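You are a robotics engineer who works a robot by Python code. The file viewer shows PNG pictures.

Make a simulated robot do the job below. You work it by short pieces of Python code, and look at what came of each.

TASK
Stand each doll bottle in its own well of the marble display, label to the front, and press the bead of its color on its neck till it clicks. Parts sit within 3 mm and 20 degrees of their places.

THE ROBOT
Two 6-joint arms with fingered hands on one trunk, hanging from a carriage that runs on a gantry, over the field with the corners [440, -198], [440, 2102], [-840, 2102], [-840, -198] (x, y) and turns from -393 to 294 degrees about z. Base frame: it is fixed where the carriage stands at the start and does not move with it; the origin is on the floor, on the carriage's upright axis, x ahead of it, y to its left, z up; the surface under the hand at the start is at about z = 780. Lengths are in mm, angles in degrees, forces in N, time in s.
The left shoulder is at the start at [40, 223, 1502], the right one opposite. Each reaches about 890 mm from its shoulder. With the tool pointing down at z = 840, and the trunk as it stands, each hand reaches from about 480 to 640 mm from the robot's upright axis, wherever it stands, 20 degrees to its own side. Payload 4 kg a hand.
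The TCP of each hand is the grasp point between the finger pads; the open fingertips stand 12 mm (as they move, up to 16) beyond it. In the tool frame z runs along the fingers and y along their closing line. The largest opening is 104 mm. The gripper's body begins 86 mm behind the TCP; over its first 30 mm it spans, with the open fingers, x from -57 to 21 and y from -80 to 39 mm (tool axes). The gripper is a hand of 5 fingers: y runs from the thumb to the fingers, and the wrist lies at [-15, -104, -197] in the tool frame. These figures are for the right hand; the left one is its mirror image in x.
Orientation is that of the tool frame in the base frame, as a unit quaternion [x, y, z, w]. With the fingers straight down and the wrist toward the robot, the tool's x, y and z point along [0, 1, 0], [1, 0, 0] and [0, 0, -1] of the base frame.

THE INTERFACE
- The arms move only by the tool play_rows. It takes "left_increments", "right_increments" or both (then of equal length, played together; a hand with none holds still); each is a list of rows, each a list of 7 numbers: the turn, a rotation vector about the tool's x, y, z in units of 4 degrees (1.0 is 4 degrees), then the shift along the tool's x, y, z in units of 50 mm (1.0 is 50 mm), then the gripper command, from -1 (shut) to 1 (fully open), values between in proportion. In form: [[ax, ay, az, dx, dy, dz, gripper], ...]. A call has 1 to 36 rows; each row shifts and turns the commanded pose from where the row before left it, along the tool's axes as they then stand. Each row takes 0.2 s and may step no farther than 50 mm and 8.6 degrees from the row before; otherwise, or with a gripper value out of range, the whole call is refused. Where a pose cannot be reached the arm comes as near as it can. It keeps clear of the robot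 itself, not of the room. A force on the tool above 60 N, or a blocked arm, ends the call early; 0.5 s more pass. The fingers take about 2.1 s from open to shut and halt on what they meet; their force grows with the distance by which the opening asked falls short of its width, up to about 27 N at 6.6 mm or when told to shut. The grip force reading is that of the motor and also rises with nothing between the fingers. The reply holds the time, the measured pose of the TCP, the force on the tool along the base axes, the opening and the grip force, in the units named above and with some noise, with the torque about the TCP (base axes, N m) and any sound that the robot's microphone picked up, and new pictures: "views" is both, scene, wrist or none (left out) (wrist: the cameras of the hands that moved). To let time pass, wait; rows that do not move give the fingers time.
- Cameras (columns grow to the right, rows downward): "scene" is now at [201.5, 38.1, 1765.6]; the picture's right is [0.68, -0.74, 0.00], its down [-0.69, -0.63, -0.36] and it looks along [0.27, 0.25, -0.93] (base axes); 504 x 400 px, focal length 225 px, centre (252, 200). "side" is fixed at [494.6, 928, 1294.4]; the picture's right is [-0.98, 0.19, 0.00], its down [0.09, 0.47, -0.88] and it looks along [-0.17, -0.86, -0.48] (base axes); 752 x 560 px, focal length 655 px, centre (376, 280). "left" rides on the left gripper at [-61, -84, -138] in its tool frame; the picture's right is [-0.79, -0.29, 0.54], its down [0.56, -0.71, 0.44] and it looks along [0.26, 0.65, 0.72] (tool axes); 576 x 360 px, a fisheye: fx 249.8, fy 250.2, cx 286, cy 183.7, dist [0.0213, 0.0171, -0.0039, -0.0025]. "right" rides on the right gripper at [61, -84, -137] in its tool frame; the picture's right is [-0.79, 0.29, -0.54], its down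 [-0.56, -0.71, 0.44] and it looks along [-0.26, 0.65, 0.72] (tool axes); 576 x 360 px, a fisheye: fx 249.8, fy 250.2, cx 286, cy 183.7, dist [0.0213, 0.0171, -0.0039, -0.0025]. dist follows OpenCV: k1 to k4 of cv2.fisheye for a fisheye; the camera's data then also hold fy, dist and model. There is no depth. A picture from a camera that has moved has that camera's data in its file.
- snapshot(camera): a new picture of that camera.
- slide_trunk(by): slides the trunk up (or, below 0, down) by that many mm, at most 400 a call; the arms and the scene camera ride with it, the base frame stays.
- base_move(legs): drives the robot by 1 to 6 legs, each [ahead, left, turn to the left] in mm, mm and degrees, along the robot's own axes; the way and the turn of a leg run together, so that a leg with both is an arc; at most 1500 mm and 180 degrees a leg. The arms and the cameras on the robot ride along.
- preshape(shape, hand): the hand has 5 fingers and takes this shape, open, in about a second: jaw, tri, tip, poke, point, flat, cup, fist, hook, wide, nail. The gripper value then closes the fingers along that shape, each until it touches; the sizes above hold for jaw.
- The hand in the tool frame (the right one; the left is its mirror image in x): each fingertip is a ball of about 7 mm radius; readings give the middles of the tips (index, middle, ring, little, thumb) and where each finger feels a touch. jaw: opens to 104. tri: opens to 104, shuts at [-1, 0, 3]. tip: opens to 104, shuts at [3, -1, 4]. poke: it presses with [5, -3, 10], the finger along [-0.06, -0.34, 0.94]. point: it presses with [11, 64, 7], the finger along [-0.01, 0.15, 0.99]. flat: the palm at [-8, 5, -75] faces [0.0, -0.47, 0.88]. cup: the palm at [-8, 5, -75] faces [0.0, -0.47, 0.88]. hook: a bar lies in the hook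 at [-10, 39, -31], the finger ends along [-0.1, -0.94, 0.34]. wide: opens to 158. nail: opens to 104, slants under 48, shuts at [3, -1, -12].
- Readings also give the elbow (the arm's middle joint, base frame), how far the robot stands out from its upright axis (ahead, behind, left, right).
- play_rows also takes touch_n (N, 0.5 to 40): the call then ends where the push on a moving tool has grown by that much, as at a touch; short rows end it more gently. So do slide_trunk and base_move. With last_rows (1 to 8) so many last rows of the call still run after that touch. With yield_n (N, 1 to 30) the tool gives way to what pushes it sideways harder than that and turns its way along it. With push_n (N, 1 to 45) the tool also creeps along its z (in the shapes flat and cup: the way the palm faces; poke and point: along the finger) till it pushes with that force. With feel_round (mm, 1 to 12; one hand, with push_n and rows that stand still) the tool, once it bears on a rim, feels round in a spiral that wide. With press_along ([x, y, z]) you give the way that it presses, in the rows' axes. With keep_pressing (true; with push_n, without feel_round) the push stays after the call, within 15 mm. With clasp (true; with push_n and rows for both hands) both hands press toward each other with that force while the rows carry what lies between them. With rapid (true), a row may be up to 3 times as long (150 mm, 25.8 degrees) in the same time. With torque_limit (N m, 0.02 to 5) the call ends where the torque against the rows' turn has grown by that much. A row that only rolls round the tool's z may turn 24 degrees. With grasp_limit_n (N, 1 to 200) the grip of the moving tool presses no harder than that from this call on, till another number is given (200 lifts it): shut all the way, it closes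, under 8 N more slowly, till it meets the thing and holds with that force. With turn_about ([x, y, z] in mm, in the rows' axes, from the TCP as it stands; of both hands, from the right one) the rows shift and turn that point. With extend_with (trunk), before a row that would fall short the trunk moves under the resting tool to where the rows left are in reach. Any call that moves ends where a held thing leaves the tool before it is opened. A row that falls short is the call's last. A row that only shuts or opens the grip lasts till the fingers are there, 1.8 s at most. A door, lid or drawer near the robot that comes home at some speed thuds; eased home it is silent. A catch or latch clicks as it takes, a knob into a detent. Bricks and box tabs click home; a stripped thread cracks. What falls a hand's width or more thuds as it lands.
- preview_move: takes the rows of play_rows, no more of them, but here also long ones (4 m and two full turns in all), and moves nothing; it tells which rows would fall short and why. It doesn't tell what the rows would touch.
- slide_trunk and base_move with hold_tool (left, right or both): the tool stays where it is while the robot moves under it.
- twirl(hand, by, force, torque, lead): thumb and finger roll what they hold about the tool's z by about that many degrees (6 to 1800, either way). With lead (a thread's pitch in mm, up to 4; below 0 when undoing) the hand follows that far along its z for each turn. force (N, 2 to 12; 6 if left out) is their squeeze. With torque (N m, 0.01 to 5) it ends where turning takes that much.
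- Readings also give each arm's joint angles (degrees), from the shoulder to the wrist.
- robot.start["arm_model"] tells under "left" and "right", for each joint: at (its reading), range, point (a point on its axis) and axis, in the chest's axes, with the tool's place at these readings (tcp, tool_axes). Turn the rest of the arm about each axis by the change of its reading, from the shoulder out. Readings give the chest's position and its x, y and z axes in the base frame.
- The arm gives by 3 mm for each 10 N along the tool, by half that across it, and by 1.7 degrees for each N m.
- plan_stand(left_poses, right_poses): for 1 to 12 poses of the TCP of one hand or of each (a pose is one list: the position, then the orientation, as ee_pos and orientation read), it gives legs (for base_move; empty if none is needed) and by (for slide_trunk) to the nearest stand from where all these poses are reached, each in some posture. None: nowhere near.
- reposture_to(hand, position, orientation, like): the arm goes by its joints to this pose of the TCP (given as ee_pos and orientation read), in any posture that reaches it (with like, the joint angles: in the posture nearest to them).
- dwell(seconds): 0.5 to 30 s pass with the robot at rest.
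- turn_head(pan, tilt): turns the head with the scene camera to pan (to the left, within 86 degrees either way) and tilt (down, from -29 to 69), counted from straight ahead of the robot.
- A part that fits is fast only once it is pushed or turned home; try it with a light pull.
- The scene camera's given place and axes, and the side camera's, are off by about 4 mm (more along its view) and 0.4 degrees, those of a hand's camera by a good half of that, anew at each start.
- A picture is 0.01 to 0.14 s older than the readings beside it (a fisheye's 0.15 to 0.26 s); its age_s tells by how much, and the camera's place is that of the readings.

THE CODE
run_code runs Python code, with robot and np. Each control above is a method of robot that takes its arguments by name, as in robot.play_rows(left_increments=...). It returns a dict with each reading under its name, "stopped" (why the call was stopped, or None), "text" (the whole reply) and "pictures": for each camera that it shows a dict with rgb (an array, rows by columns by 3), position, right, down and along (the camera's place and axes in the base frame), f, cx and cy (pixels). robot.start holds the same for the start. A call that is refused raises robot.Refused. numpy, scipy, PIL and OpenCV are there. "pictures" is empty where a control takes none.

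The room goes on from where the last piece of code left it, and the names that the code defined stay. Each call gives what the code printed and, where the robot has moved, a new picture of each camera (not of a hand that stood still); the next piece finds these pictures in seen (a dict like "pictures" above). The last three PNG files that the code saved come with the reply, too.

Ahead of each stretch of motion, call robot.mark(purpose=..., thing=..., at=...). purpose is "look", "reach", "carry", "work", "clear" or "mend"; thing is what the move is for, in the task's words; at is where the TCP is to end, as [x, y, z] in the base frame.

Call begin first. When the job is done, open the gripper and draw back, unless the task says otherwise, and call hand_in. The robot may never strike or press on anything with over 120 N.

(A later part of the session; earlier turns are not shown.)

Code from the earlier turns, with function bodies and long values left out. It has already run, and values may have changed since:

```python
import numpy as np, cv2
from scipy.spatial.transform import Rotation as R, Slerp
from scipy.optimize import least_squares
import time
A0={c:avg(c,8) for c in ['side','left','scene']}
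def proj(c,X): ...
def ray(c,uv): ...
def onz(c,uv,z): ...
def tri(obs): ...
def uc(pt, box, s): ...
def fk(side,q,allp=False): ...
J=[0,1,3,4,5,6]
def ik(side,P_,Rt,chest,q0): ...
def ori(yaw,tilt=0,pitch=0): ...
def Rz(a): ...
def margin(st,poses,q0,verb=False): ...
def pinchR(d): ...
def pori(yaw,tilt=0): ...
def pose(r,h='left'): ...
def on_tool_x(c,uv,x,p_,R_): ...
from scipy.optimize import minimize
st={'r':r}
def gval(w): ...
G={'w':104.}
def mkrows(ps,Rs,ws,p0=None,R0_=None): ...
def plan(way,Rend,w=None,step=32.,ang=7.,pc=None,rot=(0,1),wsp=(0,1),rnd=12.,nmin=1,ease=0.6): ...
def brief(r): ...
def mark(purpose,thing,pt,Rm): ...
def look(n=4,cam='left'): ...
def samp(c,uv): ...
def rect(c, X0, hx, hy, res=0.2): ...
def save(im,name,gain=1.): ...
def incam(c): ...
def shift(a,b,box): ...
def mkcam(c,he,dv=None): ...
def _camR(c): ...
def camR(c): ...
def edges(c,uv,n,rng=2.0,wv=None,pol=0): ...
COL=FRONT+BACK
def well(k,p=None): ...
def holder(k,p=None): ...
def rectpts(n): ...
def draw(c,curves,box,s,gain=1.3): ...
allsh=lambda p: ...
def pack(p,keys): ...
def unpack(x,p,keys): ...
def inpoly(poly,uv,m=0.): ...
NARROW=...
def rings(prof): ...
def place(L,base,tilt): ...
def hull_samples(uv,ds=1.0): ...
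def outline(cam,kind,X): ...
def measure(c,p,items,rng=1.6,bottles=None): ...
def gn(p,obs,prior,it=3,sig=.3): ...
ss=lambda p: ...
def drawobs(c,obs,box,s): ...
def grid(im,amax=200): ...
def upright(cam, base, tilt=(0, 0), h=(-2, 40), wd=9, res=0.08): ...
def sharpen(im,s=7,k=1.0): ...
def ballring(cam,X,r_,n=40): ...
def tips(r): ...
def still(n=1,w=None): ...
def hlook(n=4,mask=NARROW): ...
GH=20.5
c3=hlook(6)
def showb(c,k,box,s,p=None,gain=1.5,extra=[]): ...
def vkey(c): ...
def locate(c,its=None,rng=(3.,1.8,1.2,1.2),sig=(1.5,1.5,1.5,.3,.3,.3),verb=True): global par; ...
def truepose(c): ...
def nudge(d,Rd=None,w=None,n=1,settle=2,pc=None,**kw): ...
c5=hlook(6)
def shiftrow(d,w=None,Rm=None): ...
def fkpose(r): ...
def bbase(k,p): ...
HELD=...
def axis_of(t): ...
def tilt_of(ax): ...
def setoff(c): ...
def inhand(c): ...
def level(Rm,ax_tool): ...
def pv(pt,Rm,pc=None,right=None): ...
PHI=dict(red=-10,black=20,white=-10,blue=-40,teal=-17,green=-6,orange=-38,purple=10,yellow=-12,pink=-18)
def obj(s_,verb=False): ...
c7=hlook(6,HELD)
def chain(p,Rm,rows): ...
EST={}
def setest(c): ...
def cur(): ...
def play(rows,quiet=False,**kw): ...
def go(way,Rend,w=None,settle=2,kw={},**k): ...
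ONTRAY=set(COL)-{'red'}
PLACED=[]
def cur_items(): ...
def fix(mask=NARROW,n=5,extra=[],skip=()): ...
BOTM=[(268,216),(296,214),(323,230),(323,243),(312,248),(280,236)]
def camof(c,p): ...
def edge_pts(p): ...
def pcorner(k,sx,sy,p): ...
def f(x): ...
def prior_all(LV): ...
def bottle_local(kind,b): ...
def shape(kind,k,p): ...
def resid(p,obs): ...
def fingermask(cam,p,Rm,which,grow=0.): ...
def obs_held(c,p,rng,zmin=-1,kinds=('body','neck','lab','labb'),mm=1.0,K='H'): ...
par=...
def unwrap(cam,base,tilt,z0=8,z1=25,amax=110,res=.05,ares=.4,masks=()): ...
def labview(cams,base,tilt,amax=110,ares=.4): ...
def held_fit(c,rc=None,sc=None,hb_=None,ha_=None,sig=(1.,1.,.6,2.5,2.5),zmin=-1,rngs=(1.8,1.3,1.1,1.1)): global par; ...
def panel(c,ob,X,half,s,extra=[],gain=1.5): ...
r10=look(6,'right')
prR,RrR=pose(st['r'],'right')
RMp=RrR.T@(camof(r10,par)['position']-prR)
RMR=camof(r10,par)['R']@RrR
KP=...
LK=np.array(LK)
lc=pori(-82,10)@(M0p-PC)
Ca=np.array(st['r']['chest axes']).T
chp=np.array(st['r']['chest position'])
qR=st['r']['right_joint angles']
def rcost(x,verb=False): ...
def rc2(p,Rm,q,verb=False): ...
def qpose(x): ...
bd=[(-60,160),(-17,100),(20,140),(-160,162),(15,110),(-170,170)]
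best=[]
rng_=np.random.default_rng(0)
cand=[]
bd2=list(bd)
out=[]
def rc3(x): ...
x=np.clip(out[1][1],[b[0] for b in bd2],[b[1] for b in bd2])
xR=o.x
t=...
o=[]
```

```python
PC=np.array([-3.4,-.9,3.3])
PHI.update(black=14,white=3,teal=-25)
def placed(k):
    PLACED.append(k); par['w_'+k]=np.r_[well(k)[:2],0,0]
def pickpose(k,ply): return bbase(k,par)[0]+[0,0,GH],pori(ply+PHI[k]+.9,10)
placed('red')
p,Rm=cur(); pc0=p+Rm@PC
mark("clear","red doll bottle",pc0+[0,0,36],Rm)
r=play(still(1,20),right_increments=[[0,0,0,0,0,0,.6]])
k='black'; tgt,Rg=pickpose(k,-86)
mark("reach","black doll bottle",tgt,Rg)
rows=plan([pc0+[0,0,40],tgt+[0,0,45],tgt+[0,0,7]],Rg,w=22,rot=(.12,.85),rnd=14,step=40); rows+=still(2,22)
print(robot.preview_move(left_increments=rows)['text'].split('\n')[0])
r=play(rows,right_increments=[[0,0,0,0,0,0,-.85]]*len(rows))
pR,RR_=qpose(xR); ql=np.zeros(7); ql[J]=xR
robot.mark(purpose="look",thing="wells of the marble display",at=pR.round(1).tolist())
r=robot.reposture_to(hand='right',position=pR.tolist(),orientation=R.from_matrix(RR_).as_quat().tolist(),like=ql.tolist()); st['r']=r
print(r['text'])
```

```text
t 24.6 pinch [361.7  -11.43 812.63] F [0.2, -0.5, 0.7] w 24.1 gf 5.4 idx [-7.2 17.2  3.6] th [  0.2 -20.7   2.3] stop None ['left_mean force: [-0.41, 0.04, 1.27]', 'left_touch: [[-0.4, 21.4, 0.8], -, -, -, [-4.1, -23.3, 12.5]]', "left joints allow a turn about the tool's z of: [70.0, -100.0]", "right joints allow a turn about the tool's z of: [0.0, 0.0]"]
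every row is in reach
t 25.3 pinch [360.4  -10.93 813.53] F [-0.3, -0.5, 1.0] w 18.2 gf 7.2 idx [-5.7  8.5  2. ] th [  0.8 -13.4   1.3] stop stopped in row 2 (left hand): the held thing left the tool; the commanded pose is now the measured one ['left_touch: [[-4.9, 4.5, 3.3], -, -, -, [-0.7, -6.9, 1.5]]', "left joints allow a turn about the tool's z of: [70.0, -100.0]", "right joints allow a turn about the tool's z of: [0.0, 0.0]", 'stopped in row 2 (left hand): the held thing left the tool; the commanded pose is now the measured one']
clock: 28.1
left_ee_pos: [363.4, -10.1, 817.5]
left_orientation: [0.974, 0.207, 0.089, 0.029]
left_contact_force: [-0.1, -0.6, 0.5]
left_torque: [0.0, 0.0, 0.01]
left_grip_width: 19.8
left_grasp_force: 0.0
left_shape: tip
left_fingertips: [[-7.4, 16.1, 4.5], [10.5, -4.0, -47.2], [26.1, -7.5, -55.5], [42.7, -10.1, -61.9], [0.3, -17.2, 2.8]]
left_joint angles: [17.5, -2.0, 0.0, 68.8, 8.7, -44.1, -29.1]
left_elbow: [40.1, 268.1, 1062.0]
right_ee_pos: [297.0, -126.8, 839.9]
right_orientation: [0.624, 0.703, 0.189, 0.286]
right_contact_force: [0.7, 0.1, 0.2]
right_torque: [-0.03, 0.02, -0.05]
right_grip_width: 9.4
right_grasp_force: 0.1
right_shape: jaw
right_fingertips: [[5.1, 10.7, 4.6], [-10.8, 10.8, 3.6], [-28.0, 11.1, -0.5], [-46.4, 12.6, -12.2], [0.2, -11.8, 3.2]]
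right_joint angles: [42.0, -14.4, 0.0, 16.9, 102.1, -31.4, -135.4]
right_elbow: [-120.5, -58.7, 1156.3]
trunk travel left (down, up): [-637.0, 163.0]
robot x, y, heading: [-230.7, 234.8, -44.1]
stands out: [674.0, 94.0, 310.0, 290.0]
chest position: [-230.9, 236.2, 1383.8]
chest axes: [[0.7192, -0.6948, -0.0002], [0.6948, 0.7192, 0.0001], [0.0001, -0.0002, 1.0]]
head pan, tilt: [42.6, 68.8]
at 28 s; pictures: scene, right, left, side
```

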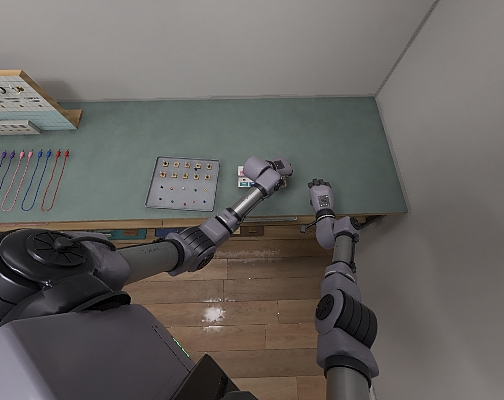

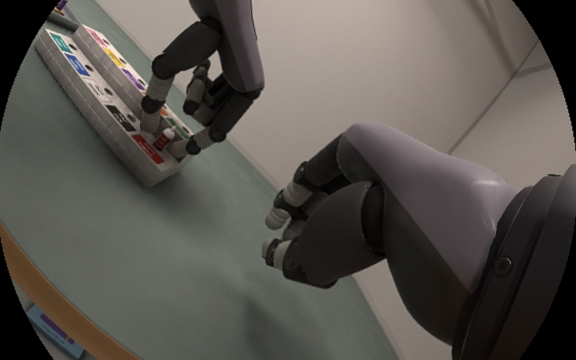

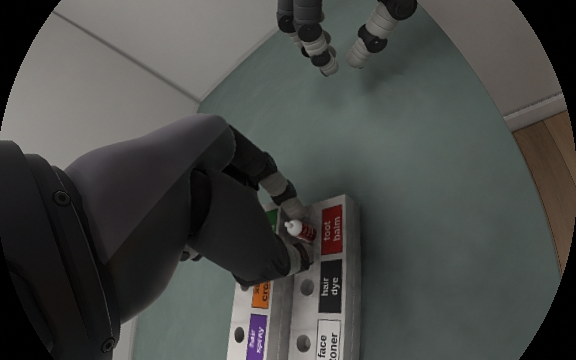

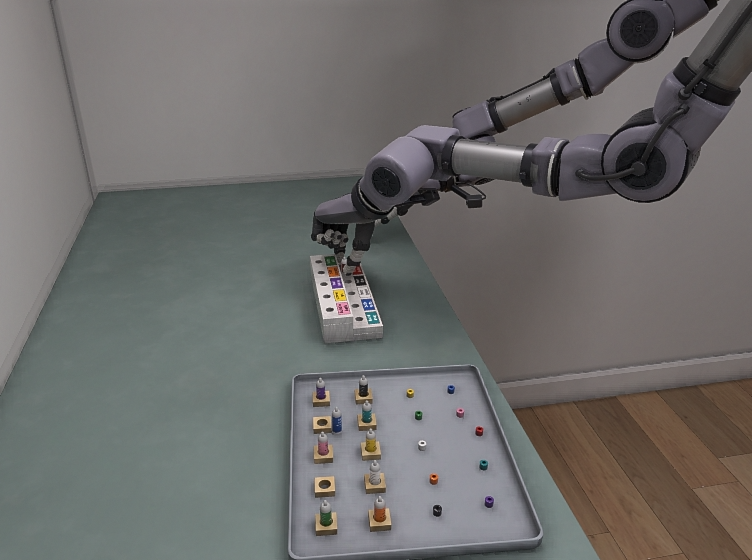

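```python
G['w']=20.
r11=look(8,'right'); RC0=(r11['position'].copy(),_camR(r11))
RrN=pose(st['r'],'right'); cp_=RrN[0]+RrN[1]@RMp; cR_=RMR@RrN[1].T
par['rc']=np.r_[cp_-RC0[0],R.from_matrix(cR_@RC0[1].T).as_rotvec(degrees=True)]; print(par['rc'])
c11=fix(NARROW,6,[BOTM],skip=[('well','red')])
save(draw(camof(r11,par),[shape('plate',k,par) for k in COL]+[shape('well',k,par) for k in COL]+edge_pts(par),np.array((25,10,225,195)),7,1.5),'a.png')
save(showb(c11,'red',(265,190,345,285),9),'b.png')
```

```text
[ 2.42 -1.26  3.77 -0.22 -0.09 -0.01]
fix: true-est [ 1.03 -0.2  -0.17] [-0.07  0.02 -0.  ] true-reading [ 1.13 -0.2  -0.07] n 7
at 28 s; pictures: a.png, b.png
```

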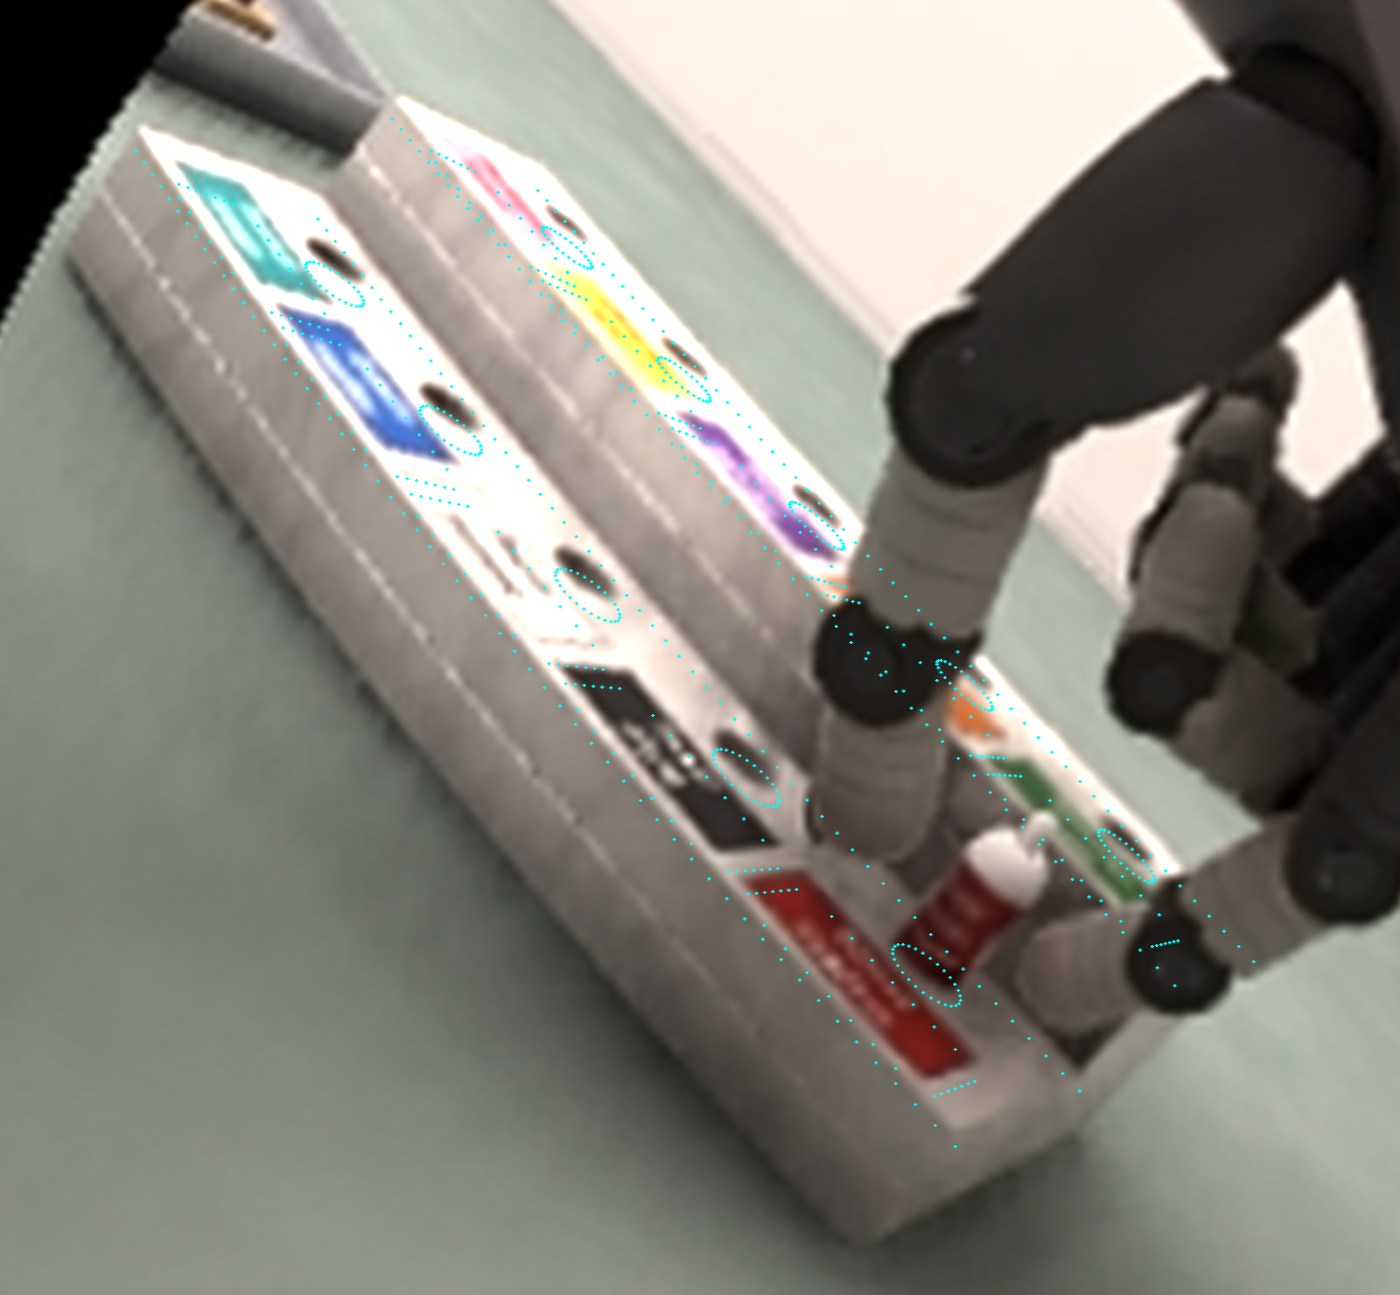

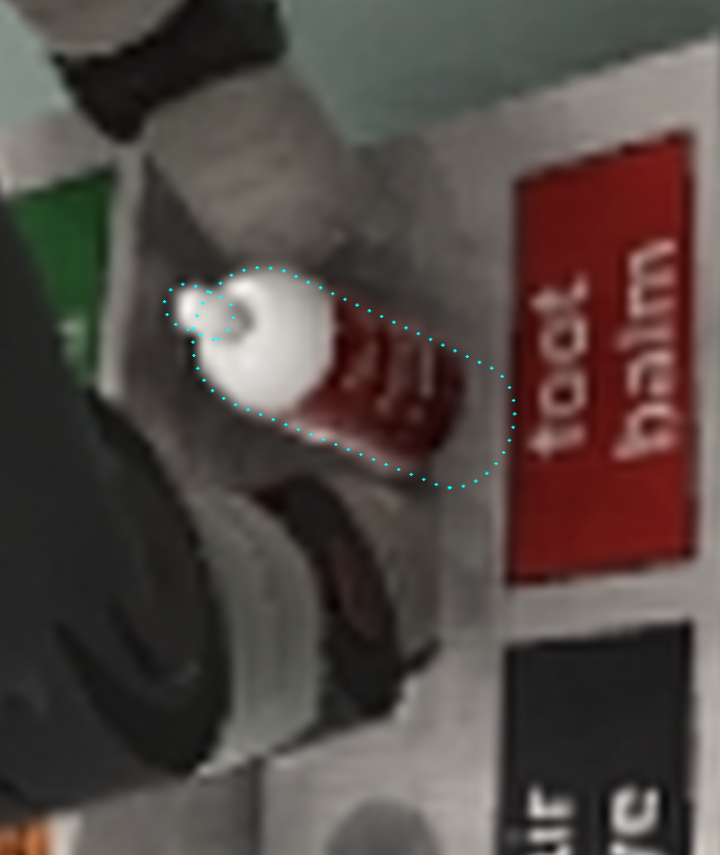

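```python
class Halt(Exception): pass
def go(way,Rend,w=None,settle=2,kw={},**k):
    rows=plan(way,Rend,w,**k); rows+=[[0,0,0,0,0,0,rows[-1][6]]]*settle
    t=robot.preview_move(left_increments=rows)['text'].split('\n')[0]
    if 'every row' not in t: raise Halt(t)
    r=play(rows,**kw); print('   rows',len(rows),'reading-est',pose(r)[0]-EST['p'])
    if r['stopped']: raise Halt(r['stopped'])
    return r
def brief(r):
    p,Rm=pose(r); ft=np.array(r['left_fingertips'])
    ex=[l[:160] for l in r['text'].split('\n') if not l.startswith(('left_ee','left_ori','left_contact_force:','left_torque','left_grip_w','left_grasp','left_shape','left_fingertips','left_joint','left_elbow','right','trunk','robot x','stands','chest','head','clock','left joints'))]
    print('t',r['clock'],'pinch',p+Rm@PC,'F',r['left_contact_force'],'w',r['left_grip_width'],'gf',r['left_grasp_force'],'idx',ft[0],'th',ft[4],ex)
GH=21.8
p,Rm=cur(); pc0=p+Rm@PC; k='black'; tgt,Rg=pickpose(k,-88)
mark("reach","black doll bottle",tgt,Rg)
r=go([pc0+[0,0,40],tgt+[0,0,45],tgt+[0,0,7]],Rg,rot=(.12,.85),rnd=14,step=40,settle=3)
c=fix(NARROW,5); c12=c
print('pinch - target',cur()[0]+cur()[1]@PC-tgt)
r12=look(10,'right'); r12['mask']=[]
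cp=[('teal',(335,259)),('blue',(447,404)),('white',(584,570)),('black',(742,757)),('pink',(565,222)),('yellow',(686,357)),('purple',(816,506)),('green',(1128,842))]
def f(x):
    p=dict(par,rc=x); cam=camof(r12,p)
    return np.r_[np.concatenate([(proj(cam,well(k_,p))[0]-uc(u,(25,10),7))/.3 for k_,u in cp]),x/[4,4,4,.4,.4,.4]]
s=least_squares(f,par['rc']); par['rc']=s.x; print(s.x,s.fun[:16]*.3)
r12['items']=[('plate',k_) for k_ in COL if k_!='white']+[('well',k_) for k_ in COL if k_!='red']
for g_ in (1.3,1.,1.):
    ob=measure(r12,par,r12['items'],g_,bottles=['red']); par,sv,e=gn(par,ob,{'rc':(0,[4,4,4,.4,.4,.4])})
print(par['rc'],sv['rc'],e)
save(drawobs(r12,ob,(25,10,225,195),7),'a.png')
save(np.hstack([showb(c,k,(265,190,345,285),8),np.vstack(labview([camof(c,par)],*bbase(k,par))+labview([camof(r12,par)],*bbase('red',par))+[np.zeros((80,551,3),np.uint8)])]),'b.png')
```

```text
t 31.4 pinch [385.67 297.96 811.04] F [-0.1, -0.7, 0.3] w 19.8 gf 0.0 idx [-7.4 16.1  4.5] th [  0.3 -17.2   2.8] ['left_mean force: [0.0, 0.24, -0.37]']
   rows 16 reading-est [-0.29 -0.23 -0.8 ]
fix: true-est [-0.04 -0.91 -0.79] [ 0.13 -0.1  -0.03] true-reading [ 0.24 -0.68  0.01] n 38
pinch - target [-0.04 -0.9   6.2 ]
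[ 5.33 -1.6   1.7  -0.25 -0.2   0.37] [-0.36 -0.26  0.1   0.09  0.02  0.23  0.15  0.03  0.36  0.27 -0.25 -0.01  0.11 -0.15 -0.12 -0.21]
[ 3.45 -0.79  2.99 -0.03 -0.08  0.09] [0.66 0.58 0.59 0.14 0.13 0.06] 0.2076842090421151
at 31 s; pictures: scene, left, side, a.png, b.png
```

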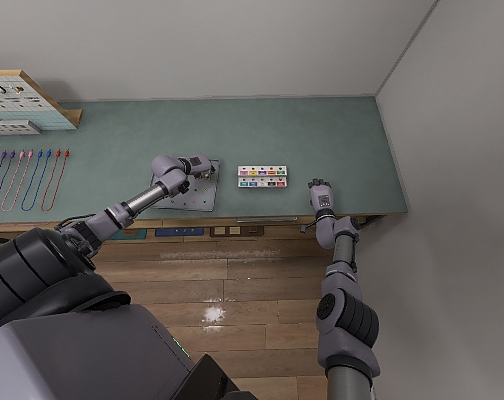

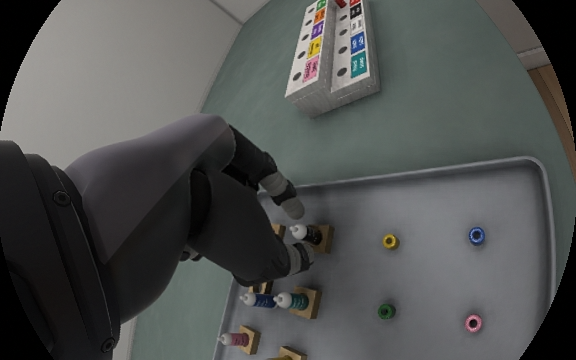

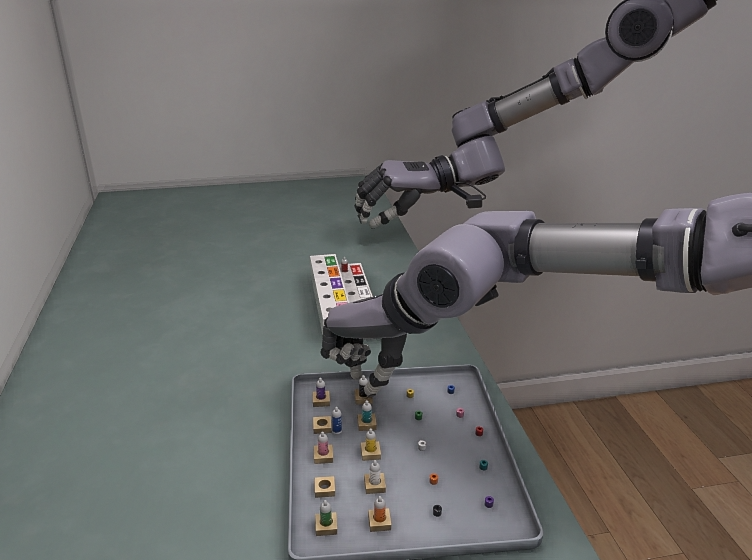

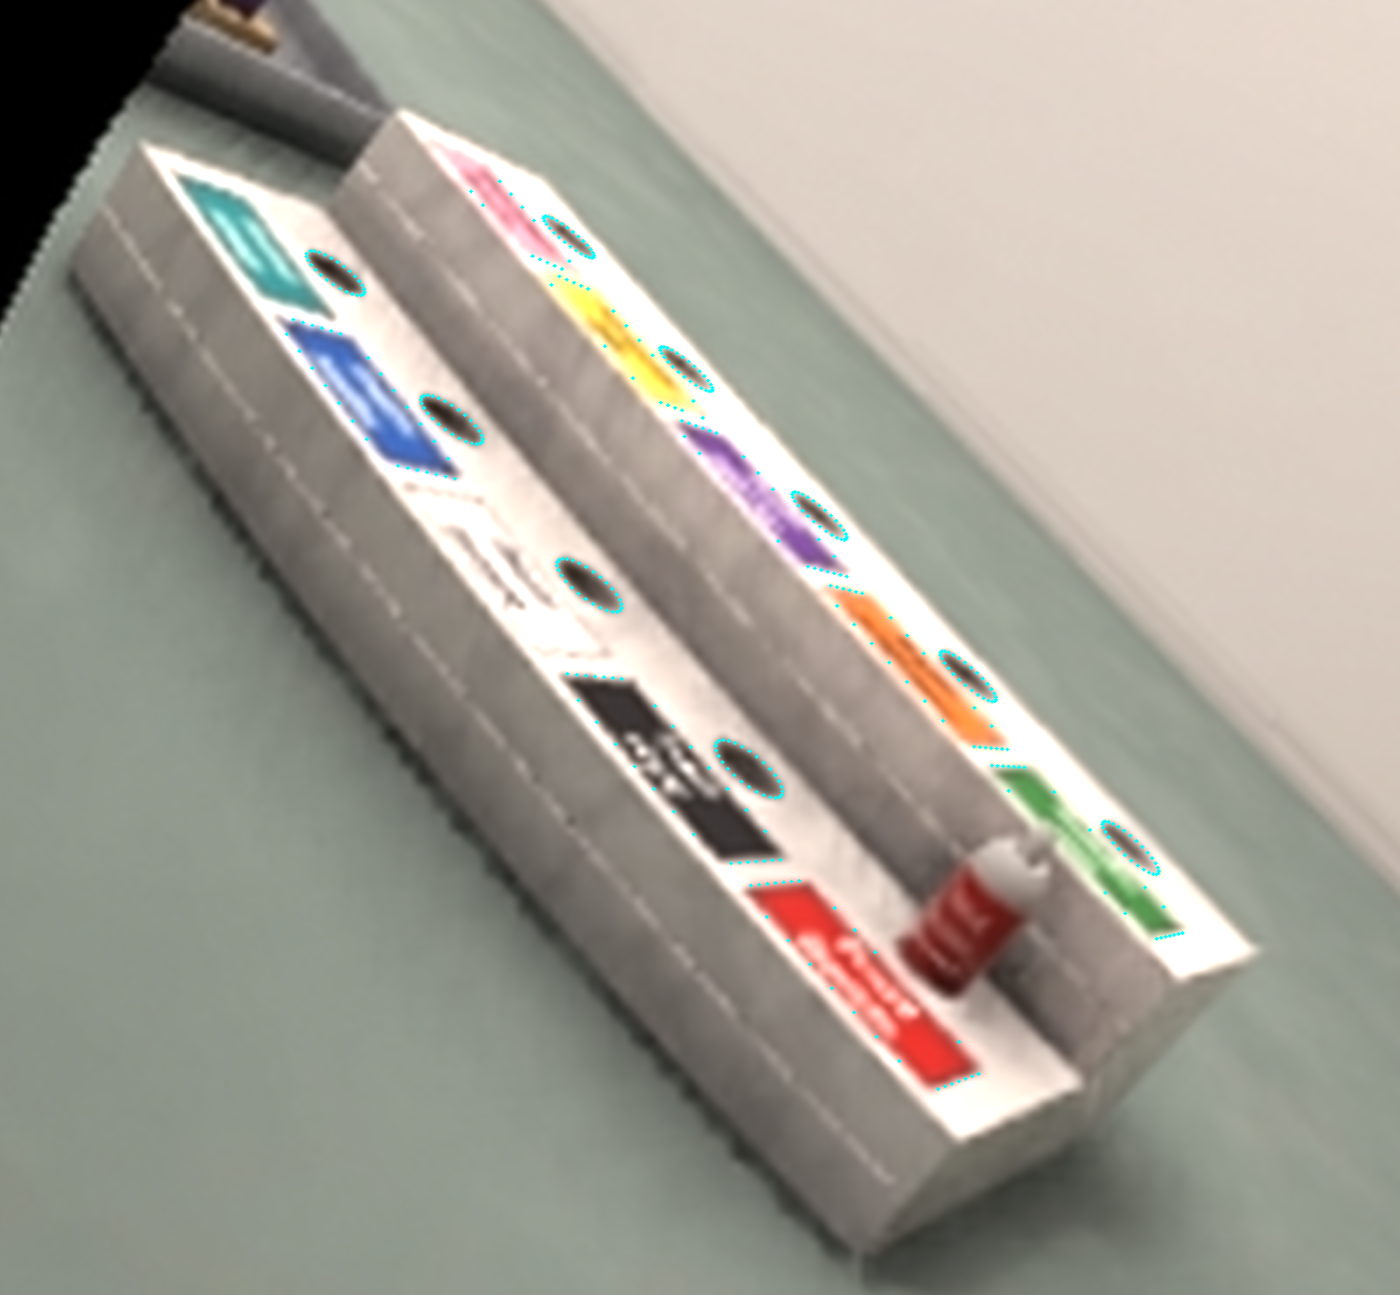

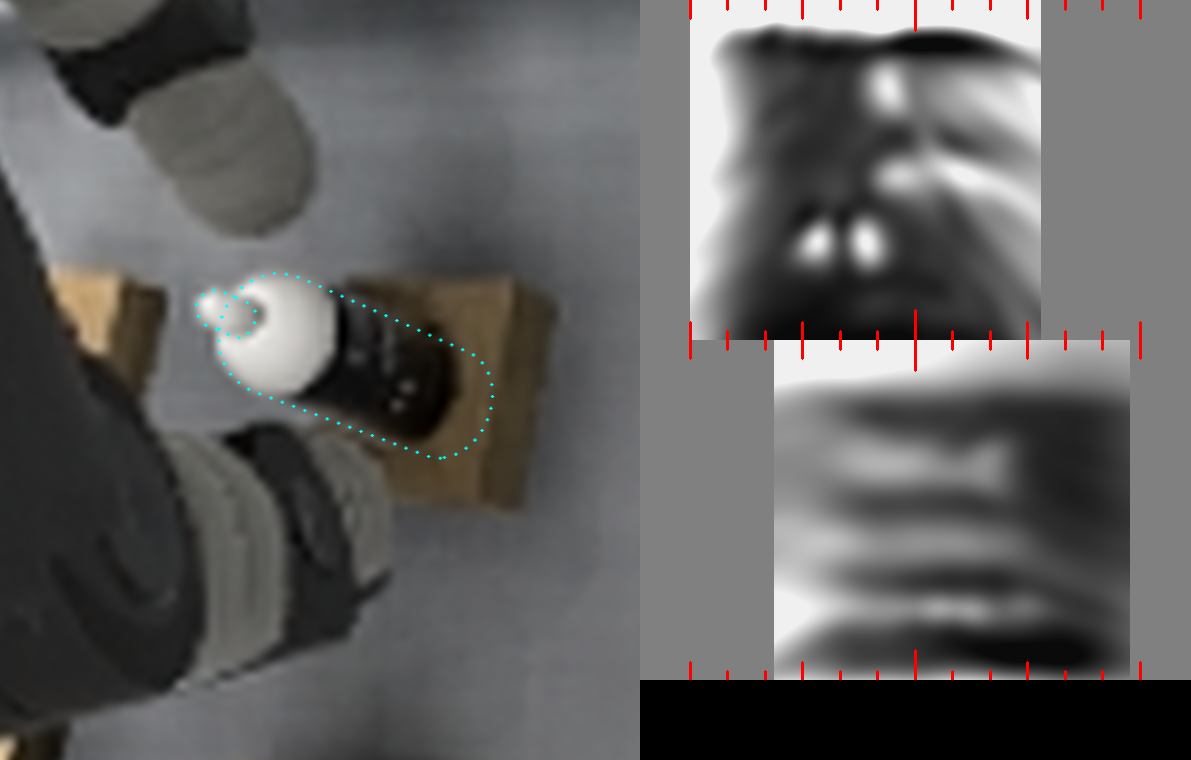

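```python
def fixright(n=6,skip=(),held=True):
    global par
    c=look(n,'right'); cam=camof(c,par); p,Rm=cur()
    near=p[1]<260
    c['mask']=(fingermask(cam,p,Rm,'ix',4)+fingermask(cam,p,Rm,'th',4)) if near else []
    if near:
        uv=proj(cam,ballring(cam,p+Rm@PC+[0,0,-8],16)); c['mask'].append(uv)
    its=[('plate',k) for k in COL if k!='white']+[('well',k) for k in COL if k not in PLACED and k not in skip]
    rc0=par['rc'].copy()
    for g_ in (1.6,1.,1.):
        ob=measure(c,par,its,g_,bottles=list(PLACED)); par,sv,e=gn(par,ob,{'rc':(rc0,[.6,.6,.6,.06,.06,.06])})
    print('right cam moved',par['rc']-rc0,round(e,2)); c['rc']=par['rc'].copy(); c['obs']=ob
    return c
def grasp_bottle(k,tgt,Rg):
    rows=plan([tgt],Rg,step=5,nmin=2)+still(1)+still(1,0)
    r=play(rows,grasp_limit_n=8)
    if r['stopped']: raise Halt(r['stopped'])
    p,Rm=cur(); base,tl=bbase(k,par)
    return Rm.T@(base-p),Rm.T@axis_of(tl)
def carry_bottle(k,hb,ha,hover=4.):
    p,Rm=cur(); w_=well(k); Rp=Rz(-.9-PHI[k])@level(Rm,ha); b0=p+Rm@hb
    mark("carry",k+" doll bottle",w_+[0,0,GH-8],Rp)
    ONTRAY.discard(k); top=max(833,w_[2]+33)
    r=go([np.r_[b0[:2],top-3],np.r_[w_[:2],top+3],w_+[0,0,hover]],Rp,pc=hb,rot=(.15,.85),rnd=14,step=40,settle=3)
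def check_held(k,hb,ha,**kw):
    c=fix(HELD,6,[BOTM],skip=[('well',k)]); rc=fixright(6,skip=[k])
    ob=held_fit(c,rc,hb_=hb,ha_=ha,**kw); print('foot - well',par['H'][:3]-well(k))
    im=np.hstack([panel(x,ob,par['H'][:3]+[0,0,15],28,11,[shape('well',k,par)]) for x in (c,rc)])
    lv=np.vstack(labview([camof(c,par),camof(rc,par)],*bbase('H',par)))
    save(np.hstack([np.vstack([im,np.zeros((680-616,im.shape[1],3),np.uint8)]),lv]),'a.png')
    return c,rc,*inhand(c)
PHI['black']=12
hb,ha=grasp_bottle(k,tgt,Rg)
carry_bottle(k,hb,ha)
c,rc,hb,ha=check_held(k,hb,ha)
```

```text
t 33.2 pinch [385.67 298.77 806.03] F [-0.1, -0.1, -0.2] w 8.8 gf 7.8 idx [-6.7  8.9  4.5] th [  1.1 -11.    2.9] ['left_mean force: [-0.11, -0.29, 0.4]', 'left_touch: [[-6.4, 4.3, 3.0], -, -, -, [-2.2, -6.1, 2.0]]']
t 36.4 pinch [361.32  29.28 826.15] F [0.3, -0.2, 0.2] w 8.4 gf 7.8 idx [-6.7  8.9  4.5] th [  0.3 -11.1   2.1] ['left_mean force: [0.14, -0.28, -0.03]', 'left_touch: [[-4.6, 3.7, 3.6], -, -, -, [-1.7, -6.2, 2.2]]']
   rows 15 reading-est [-0.62  2.37  0.14]
fix: true-est [-0.18  1.46  0.74] [-0.12  0.03  0.38] true-reading [ 0.44 -0.92  0.6 ] n 14
right cam moved [-0.13  0.02 -0.05  0.01  0.01 -0.  ] 0.2
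held [361.57  29.14 804.79  -0.62   0.35] moved in hand [-0.13  0.84 -0.16 -0.64  0.23] sd [0.21 0.17 0.13 0.56 0.47] 0.26
foot - well [-0.32  2.22  4.59]
at 36 s; pictures: scene, left, side, a.png
```

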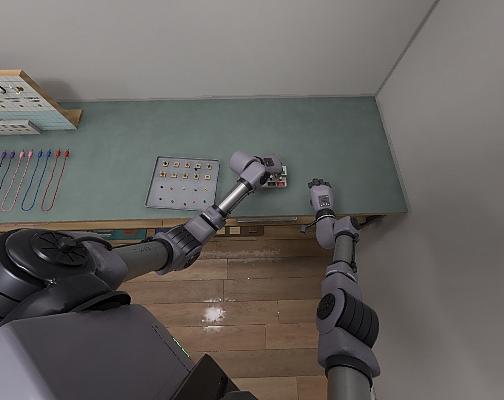

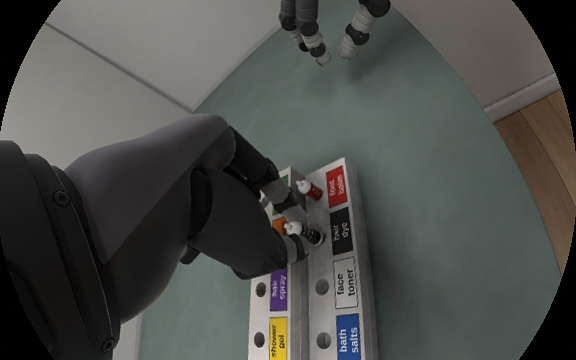

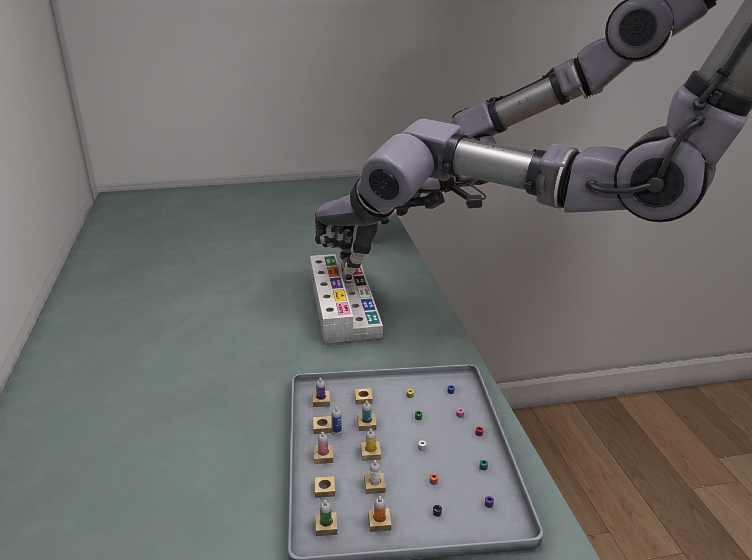

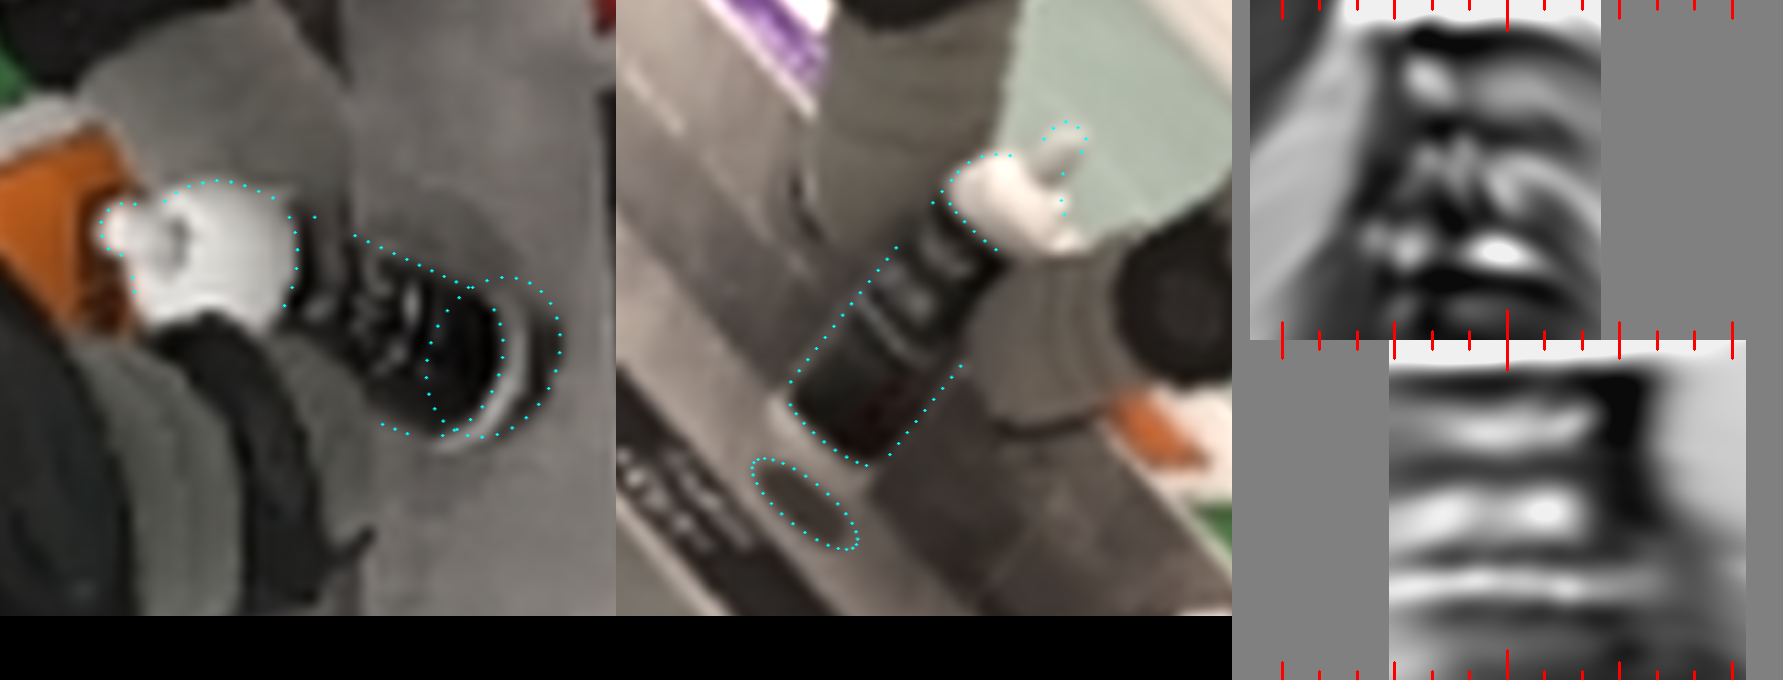

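```python
def centre_bottle(k,hb,ha,dyaw=0.,h=1.3):
    p,Rm=cur(); Rp=Rz(dyaw)@level(Rm,ha)
    go([well(k)+[0,0,h]],Rp,pc=hb,ang=3,step=3,nmin=2,settle=3)
    return check_held(k,hb,ha,sig=(.5,.5,.4,1.5,1.5))
def insert_bottle(k,hb,ha):
    p,Rm=cur(); d=well(k)-(p+Rm@hb)
    if np.hypot(*d[:2])>1.0: raise Halt('off by %s'%d)
    dz=-d[2]+8.9
    rows=[shiftrow((d[0],d[1],-.5))]+[shiftrow((0,0,-2.5))]*2+[shiftrow((0,0,-(dz-5.5)/3))]*3
    r=play(rows,touch_n=2.5)
    c=fix(HELD,4,[BOTM],skip=[('well',k)]); rc=fixright(4,skip=[k])
    ob=held_fit(c,rc,hb_=hb,ha_=ha,zmin=well(k)[2]+1.5); e=par['H'][:3]-well(k); print('foot - well',e)
    save(np.hstack([panel(x,ob,par['H'][:3]+[0,0,15],28,11,[shape('well',k,par)]) for x in (c,rc)]),'b.png')
    if e[2]>-7.2: raise Halt('not down')
c,rc,hb,ha=centre_bottle(k,hb,ha)
insert_bottle(k,hb,ha)
```

```text
t 37.6 pinch [362.27  25.   823.88] F [0.0, 0.4, -0.8] w 8.4 gf 7.7 idx [-6.7  8.9  4.5] th [  0.9 -11.1   3.4] ['left_mean force: [0.01, 0.14, -0.06]', 'left_touch: [[-6.0, 3.7, 3.0], -, -, -, [-1.2, -5.7, 3.1]]']
   rows 5 reading-est [-0.04 -1.01  0.42]
fix: true-est [ 0.4  -0.29  0.35] [ 0.07 -0.   -0.08] true-reading [ 0.44  0.72 -0.07] n 14
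right cam moved [ 0.01 -0.05  0.1   0.01  0.    0.  ] 0.2
held [362.41  26.5  801.61   0.    -0.02] moved in hand [ 0.12 -0.18 -0.25  0.    0.05] sd [0.2  0.17 0.13 0.52 0.45] 0.26
foot - well [ 0.52 -0.43  1.4 ]
t 39.1 pinch [362.17  25.5  812.68] F [-0.1, 0.3, -0.2] w 8.4 gf 7.4 idx [-6.7  8.9  4.5] th [  0.  -10.8   2.9] ['left_touch: [[-5.8, 3.8, 2.8], -, -, -, [-2.2, -5.8, 3.2]]']
fix: true-est [ 0.03 -0.01  1.67] [ 0.09 -0.02  0.02] true-reading [0.04 0.64 2.5 ] n 13
right cam moved [-0.04  0.01  0.09  0.    0.    0.01] 0.2
held [361.74  26.88 793.45  -0.95   0.37] moved in hand [-0.18 -0.08  0.47 -0.94  0.47] sd [0.45 0.3  0.18 1.01 0.68] 0.33
foot - well [-0.14 -0.05 -6.75]
Traceback (most recent call last):
  File "code53", line 17, in <module>
    insert_bottle(k,hb,ha)
    ~~~~~~~~~~~~~^^^^^^^^^
  File "code53", line 15, in insert_bottle
    if e[2]>-7.2: raise Halt('not down')
                  ^^^^^^^^^^^^^^^^^^^^^^
Halt: not down
at 39 s; pictures: scene, left, side, a.png, b.png
```

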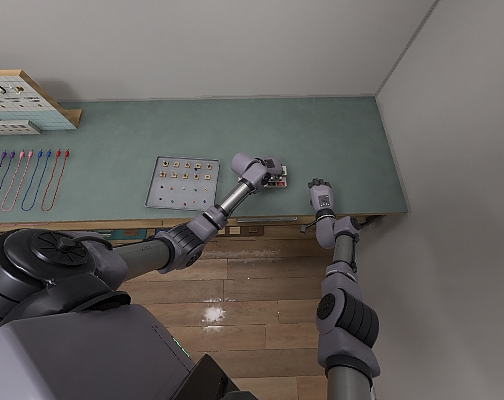

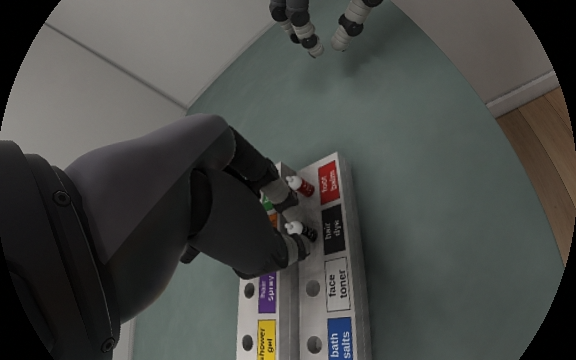

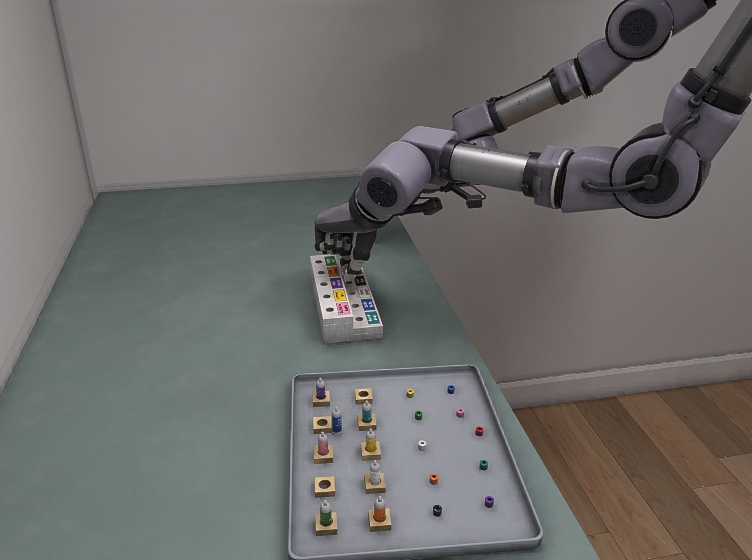

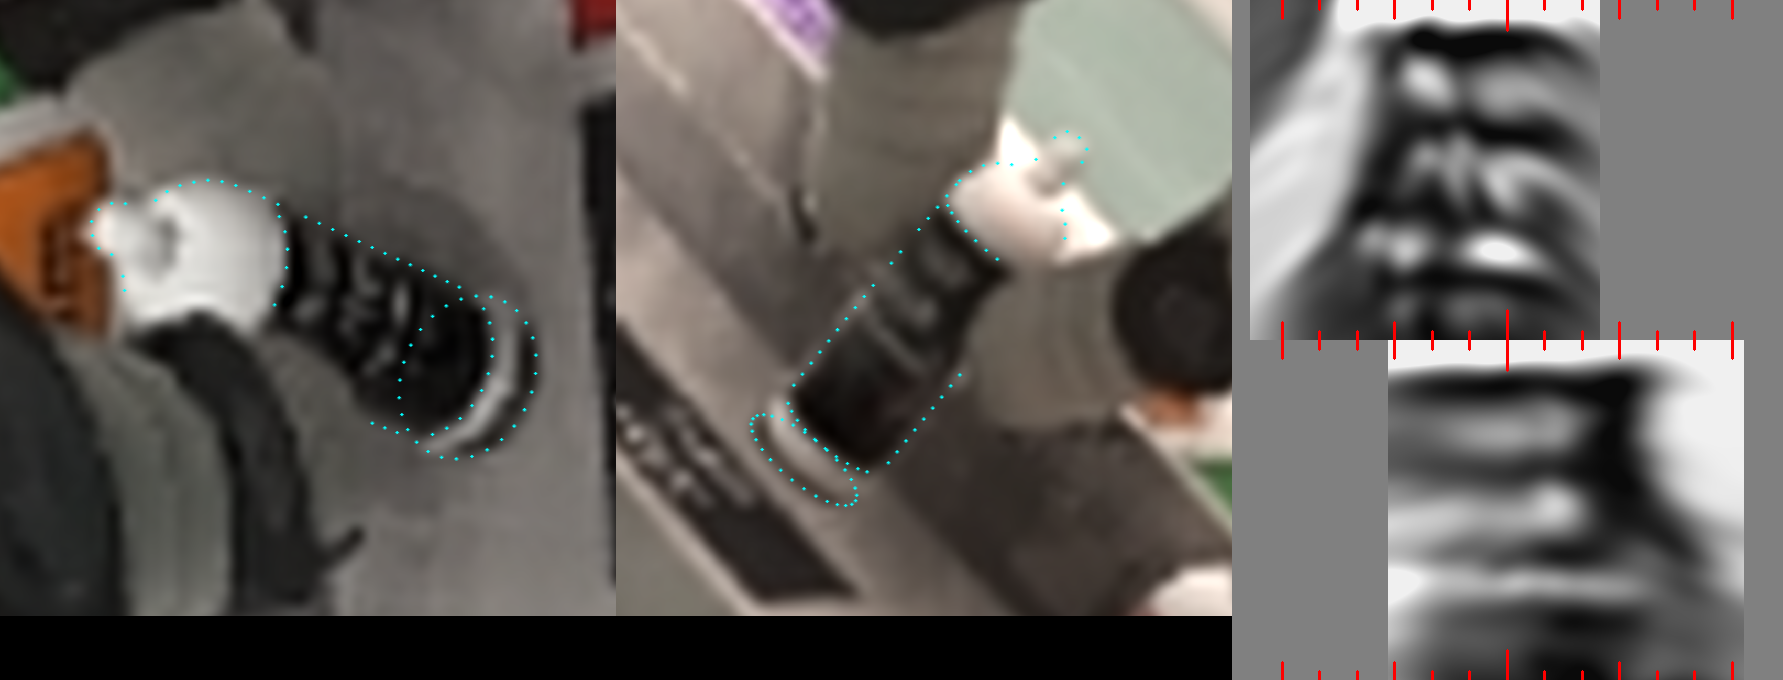

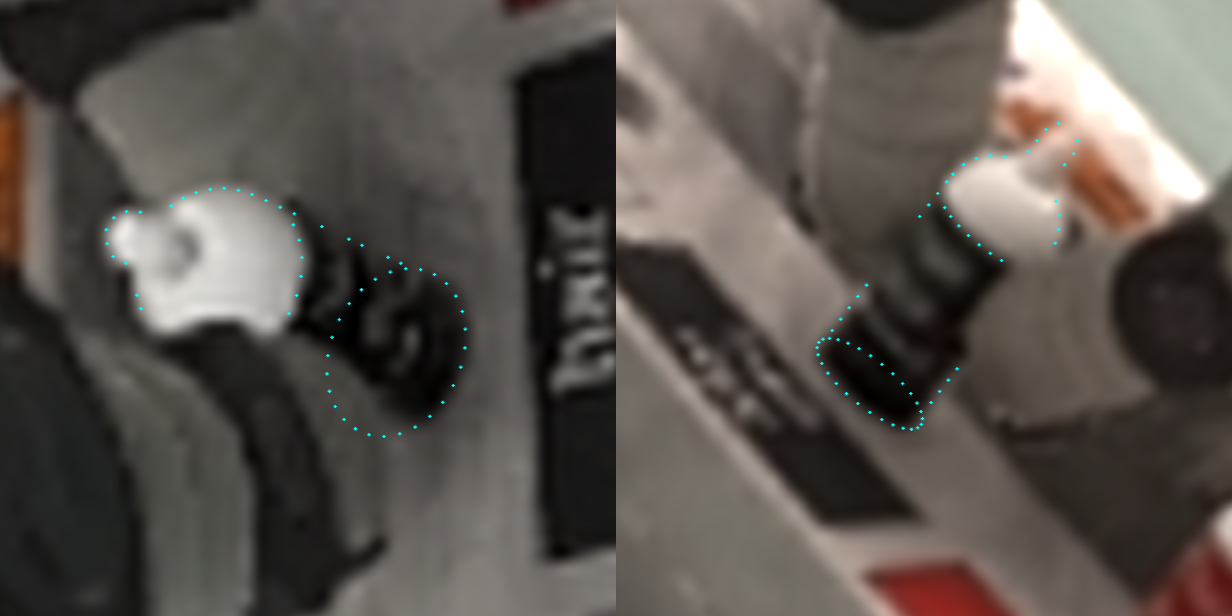

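```python
def fit_placed(k,views,zsig=1.5,verb=True):
    global par
    base,tl=bbase(k,par); par['H']=np.r_[base,tl]; H0=np.r_[well(k)-[0,0,par['depth'][0]],0,0]
    for g_ in (1.5,1.2,1.,1.):
        ob=[]
        for v in views:
            if 'rc' in v: par['rc']=v['rc']
            ob+=obs_held(v,par,g_,zmin=well(k)[2]+1.5)
        par,sv,e=gn(par,ob,{'H':(H0,[.3,.3,zsig,1,1])})
    if verb: print(k,'base-well',par['H'][:3]-well(k),'tilt',par['H'][3:],'sd',sv['H'],round(e,2))
    return ob
rc['hmask']=[]
ob=fit_placed('red',[c,rc])
save(np.hstack([panel(x,ob,par['H'][:3]+[0,0,20],24,12) for x in (c,rc)]),'a.png')
```

```text
red base-well [ 0.   -0.06 -9.14] tilt [ 0.19 -0.07] sd [0.23 0.21 0.17 0.57 0.51] 0.41
at 39 s; pictures: a.png
```

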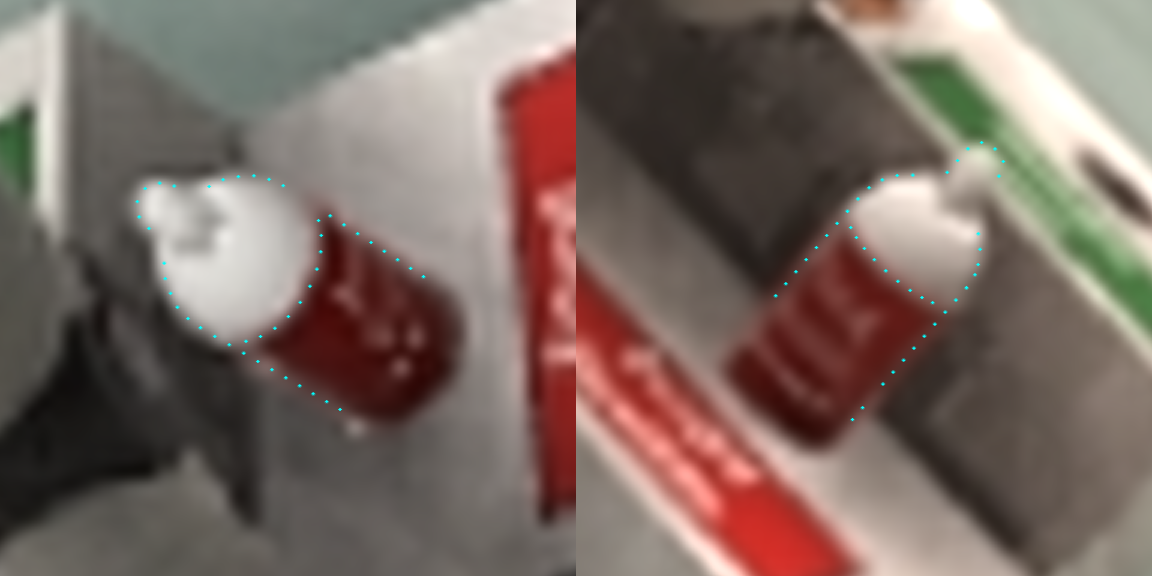

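```python
par['depth']=np.array([9.1]); GH=22.5
EST['p']=EST['p']-[0,0,1.67]   # the last picture was taken before the arm had arrived
def release(thing,w=19):
    p,Rm=cur(); pc0=p+Rm@PC
    mark("clear",thing,pc0+[0,0,36],Rm)
    r=play(still(1,w))
    if r['stopped']: raise Halt(r['stopped'])
def reach_bottle(k,ply):
    p,Rm=cur(); pc0=p+Rm@PC; tgt,Rg=pickpose(k,ply)
    mark("reach",k+" doll bottle",tgt,Rg); top=max(pc0[2]+36,850)
    r=go([np.r_[pc0[:2],top],np.r_[tgt[:2],848],tgt+[0,0,7]],Rg,rot=(.12,.85),rnd=14,step=40,settle=3)
    c=fix(NARROW,5); print('pinch - target',cur()[0]+cur()[1]@PC-tgt)
    save(np.hstack([showb(c,k,(265,190,345,275),8),np.vstack(labview([camof(c,par)],*bbase(k,par))+[np.zeros((340,551,3),np.uint8)])]),'c.png')
    return tgt,Rg,c
release('black doll bottle'); placed('black')
k='white'; tgt,Rg,c=reach_bottle(k,-87)
```

```text
t 40.6 pinch [362.17  25.8  812.78] F [0.5, -0.4, 0.0] w 19.7 gf 0.0 idx [-6.9 14.6  4.7] th [ -0.7 -16.6   3.2] ['left_mean force: [-0.04, 0.12, -0.03]']
t 44.6 pinch [399.52 443.27 810.06] F [0.0, 0.2, 0.1] w 19.9 gf 0.0 idx [-6.9 14.6  4.7] th [  0.2 -18.1   2.8] ['left_mean force: [0.22, 0.07, -0.23]']
   rows 19 reading-est [-0.06  1.58 -2.5 ]
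fix: true-est [ 0.77  0.78 -1.22] [ 0.17  0.21 -0.38] true-reading [ 0.83 -0.8   1.28] n 58
pinch - target [0.75 0.81 5.79]
at 45 s; pictures: scene, left, side, c.png
```

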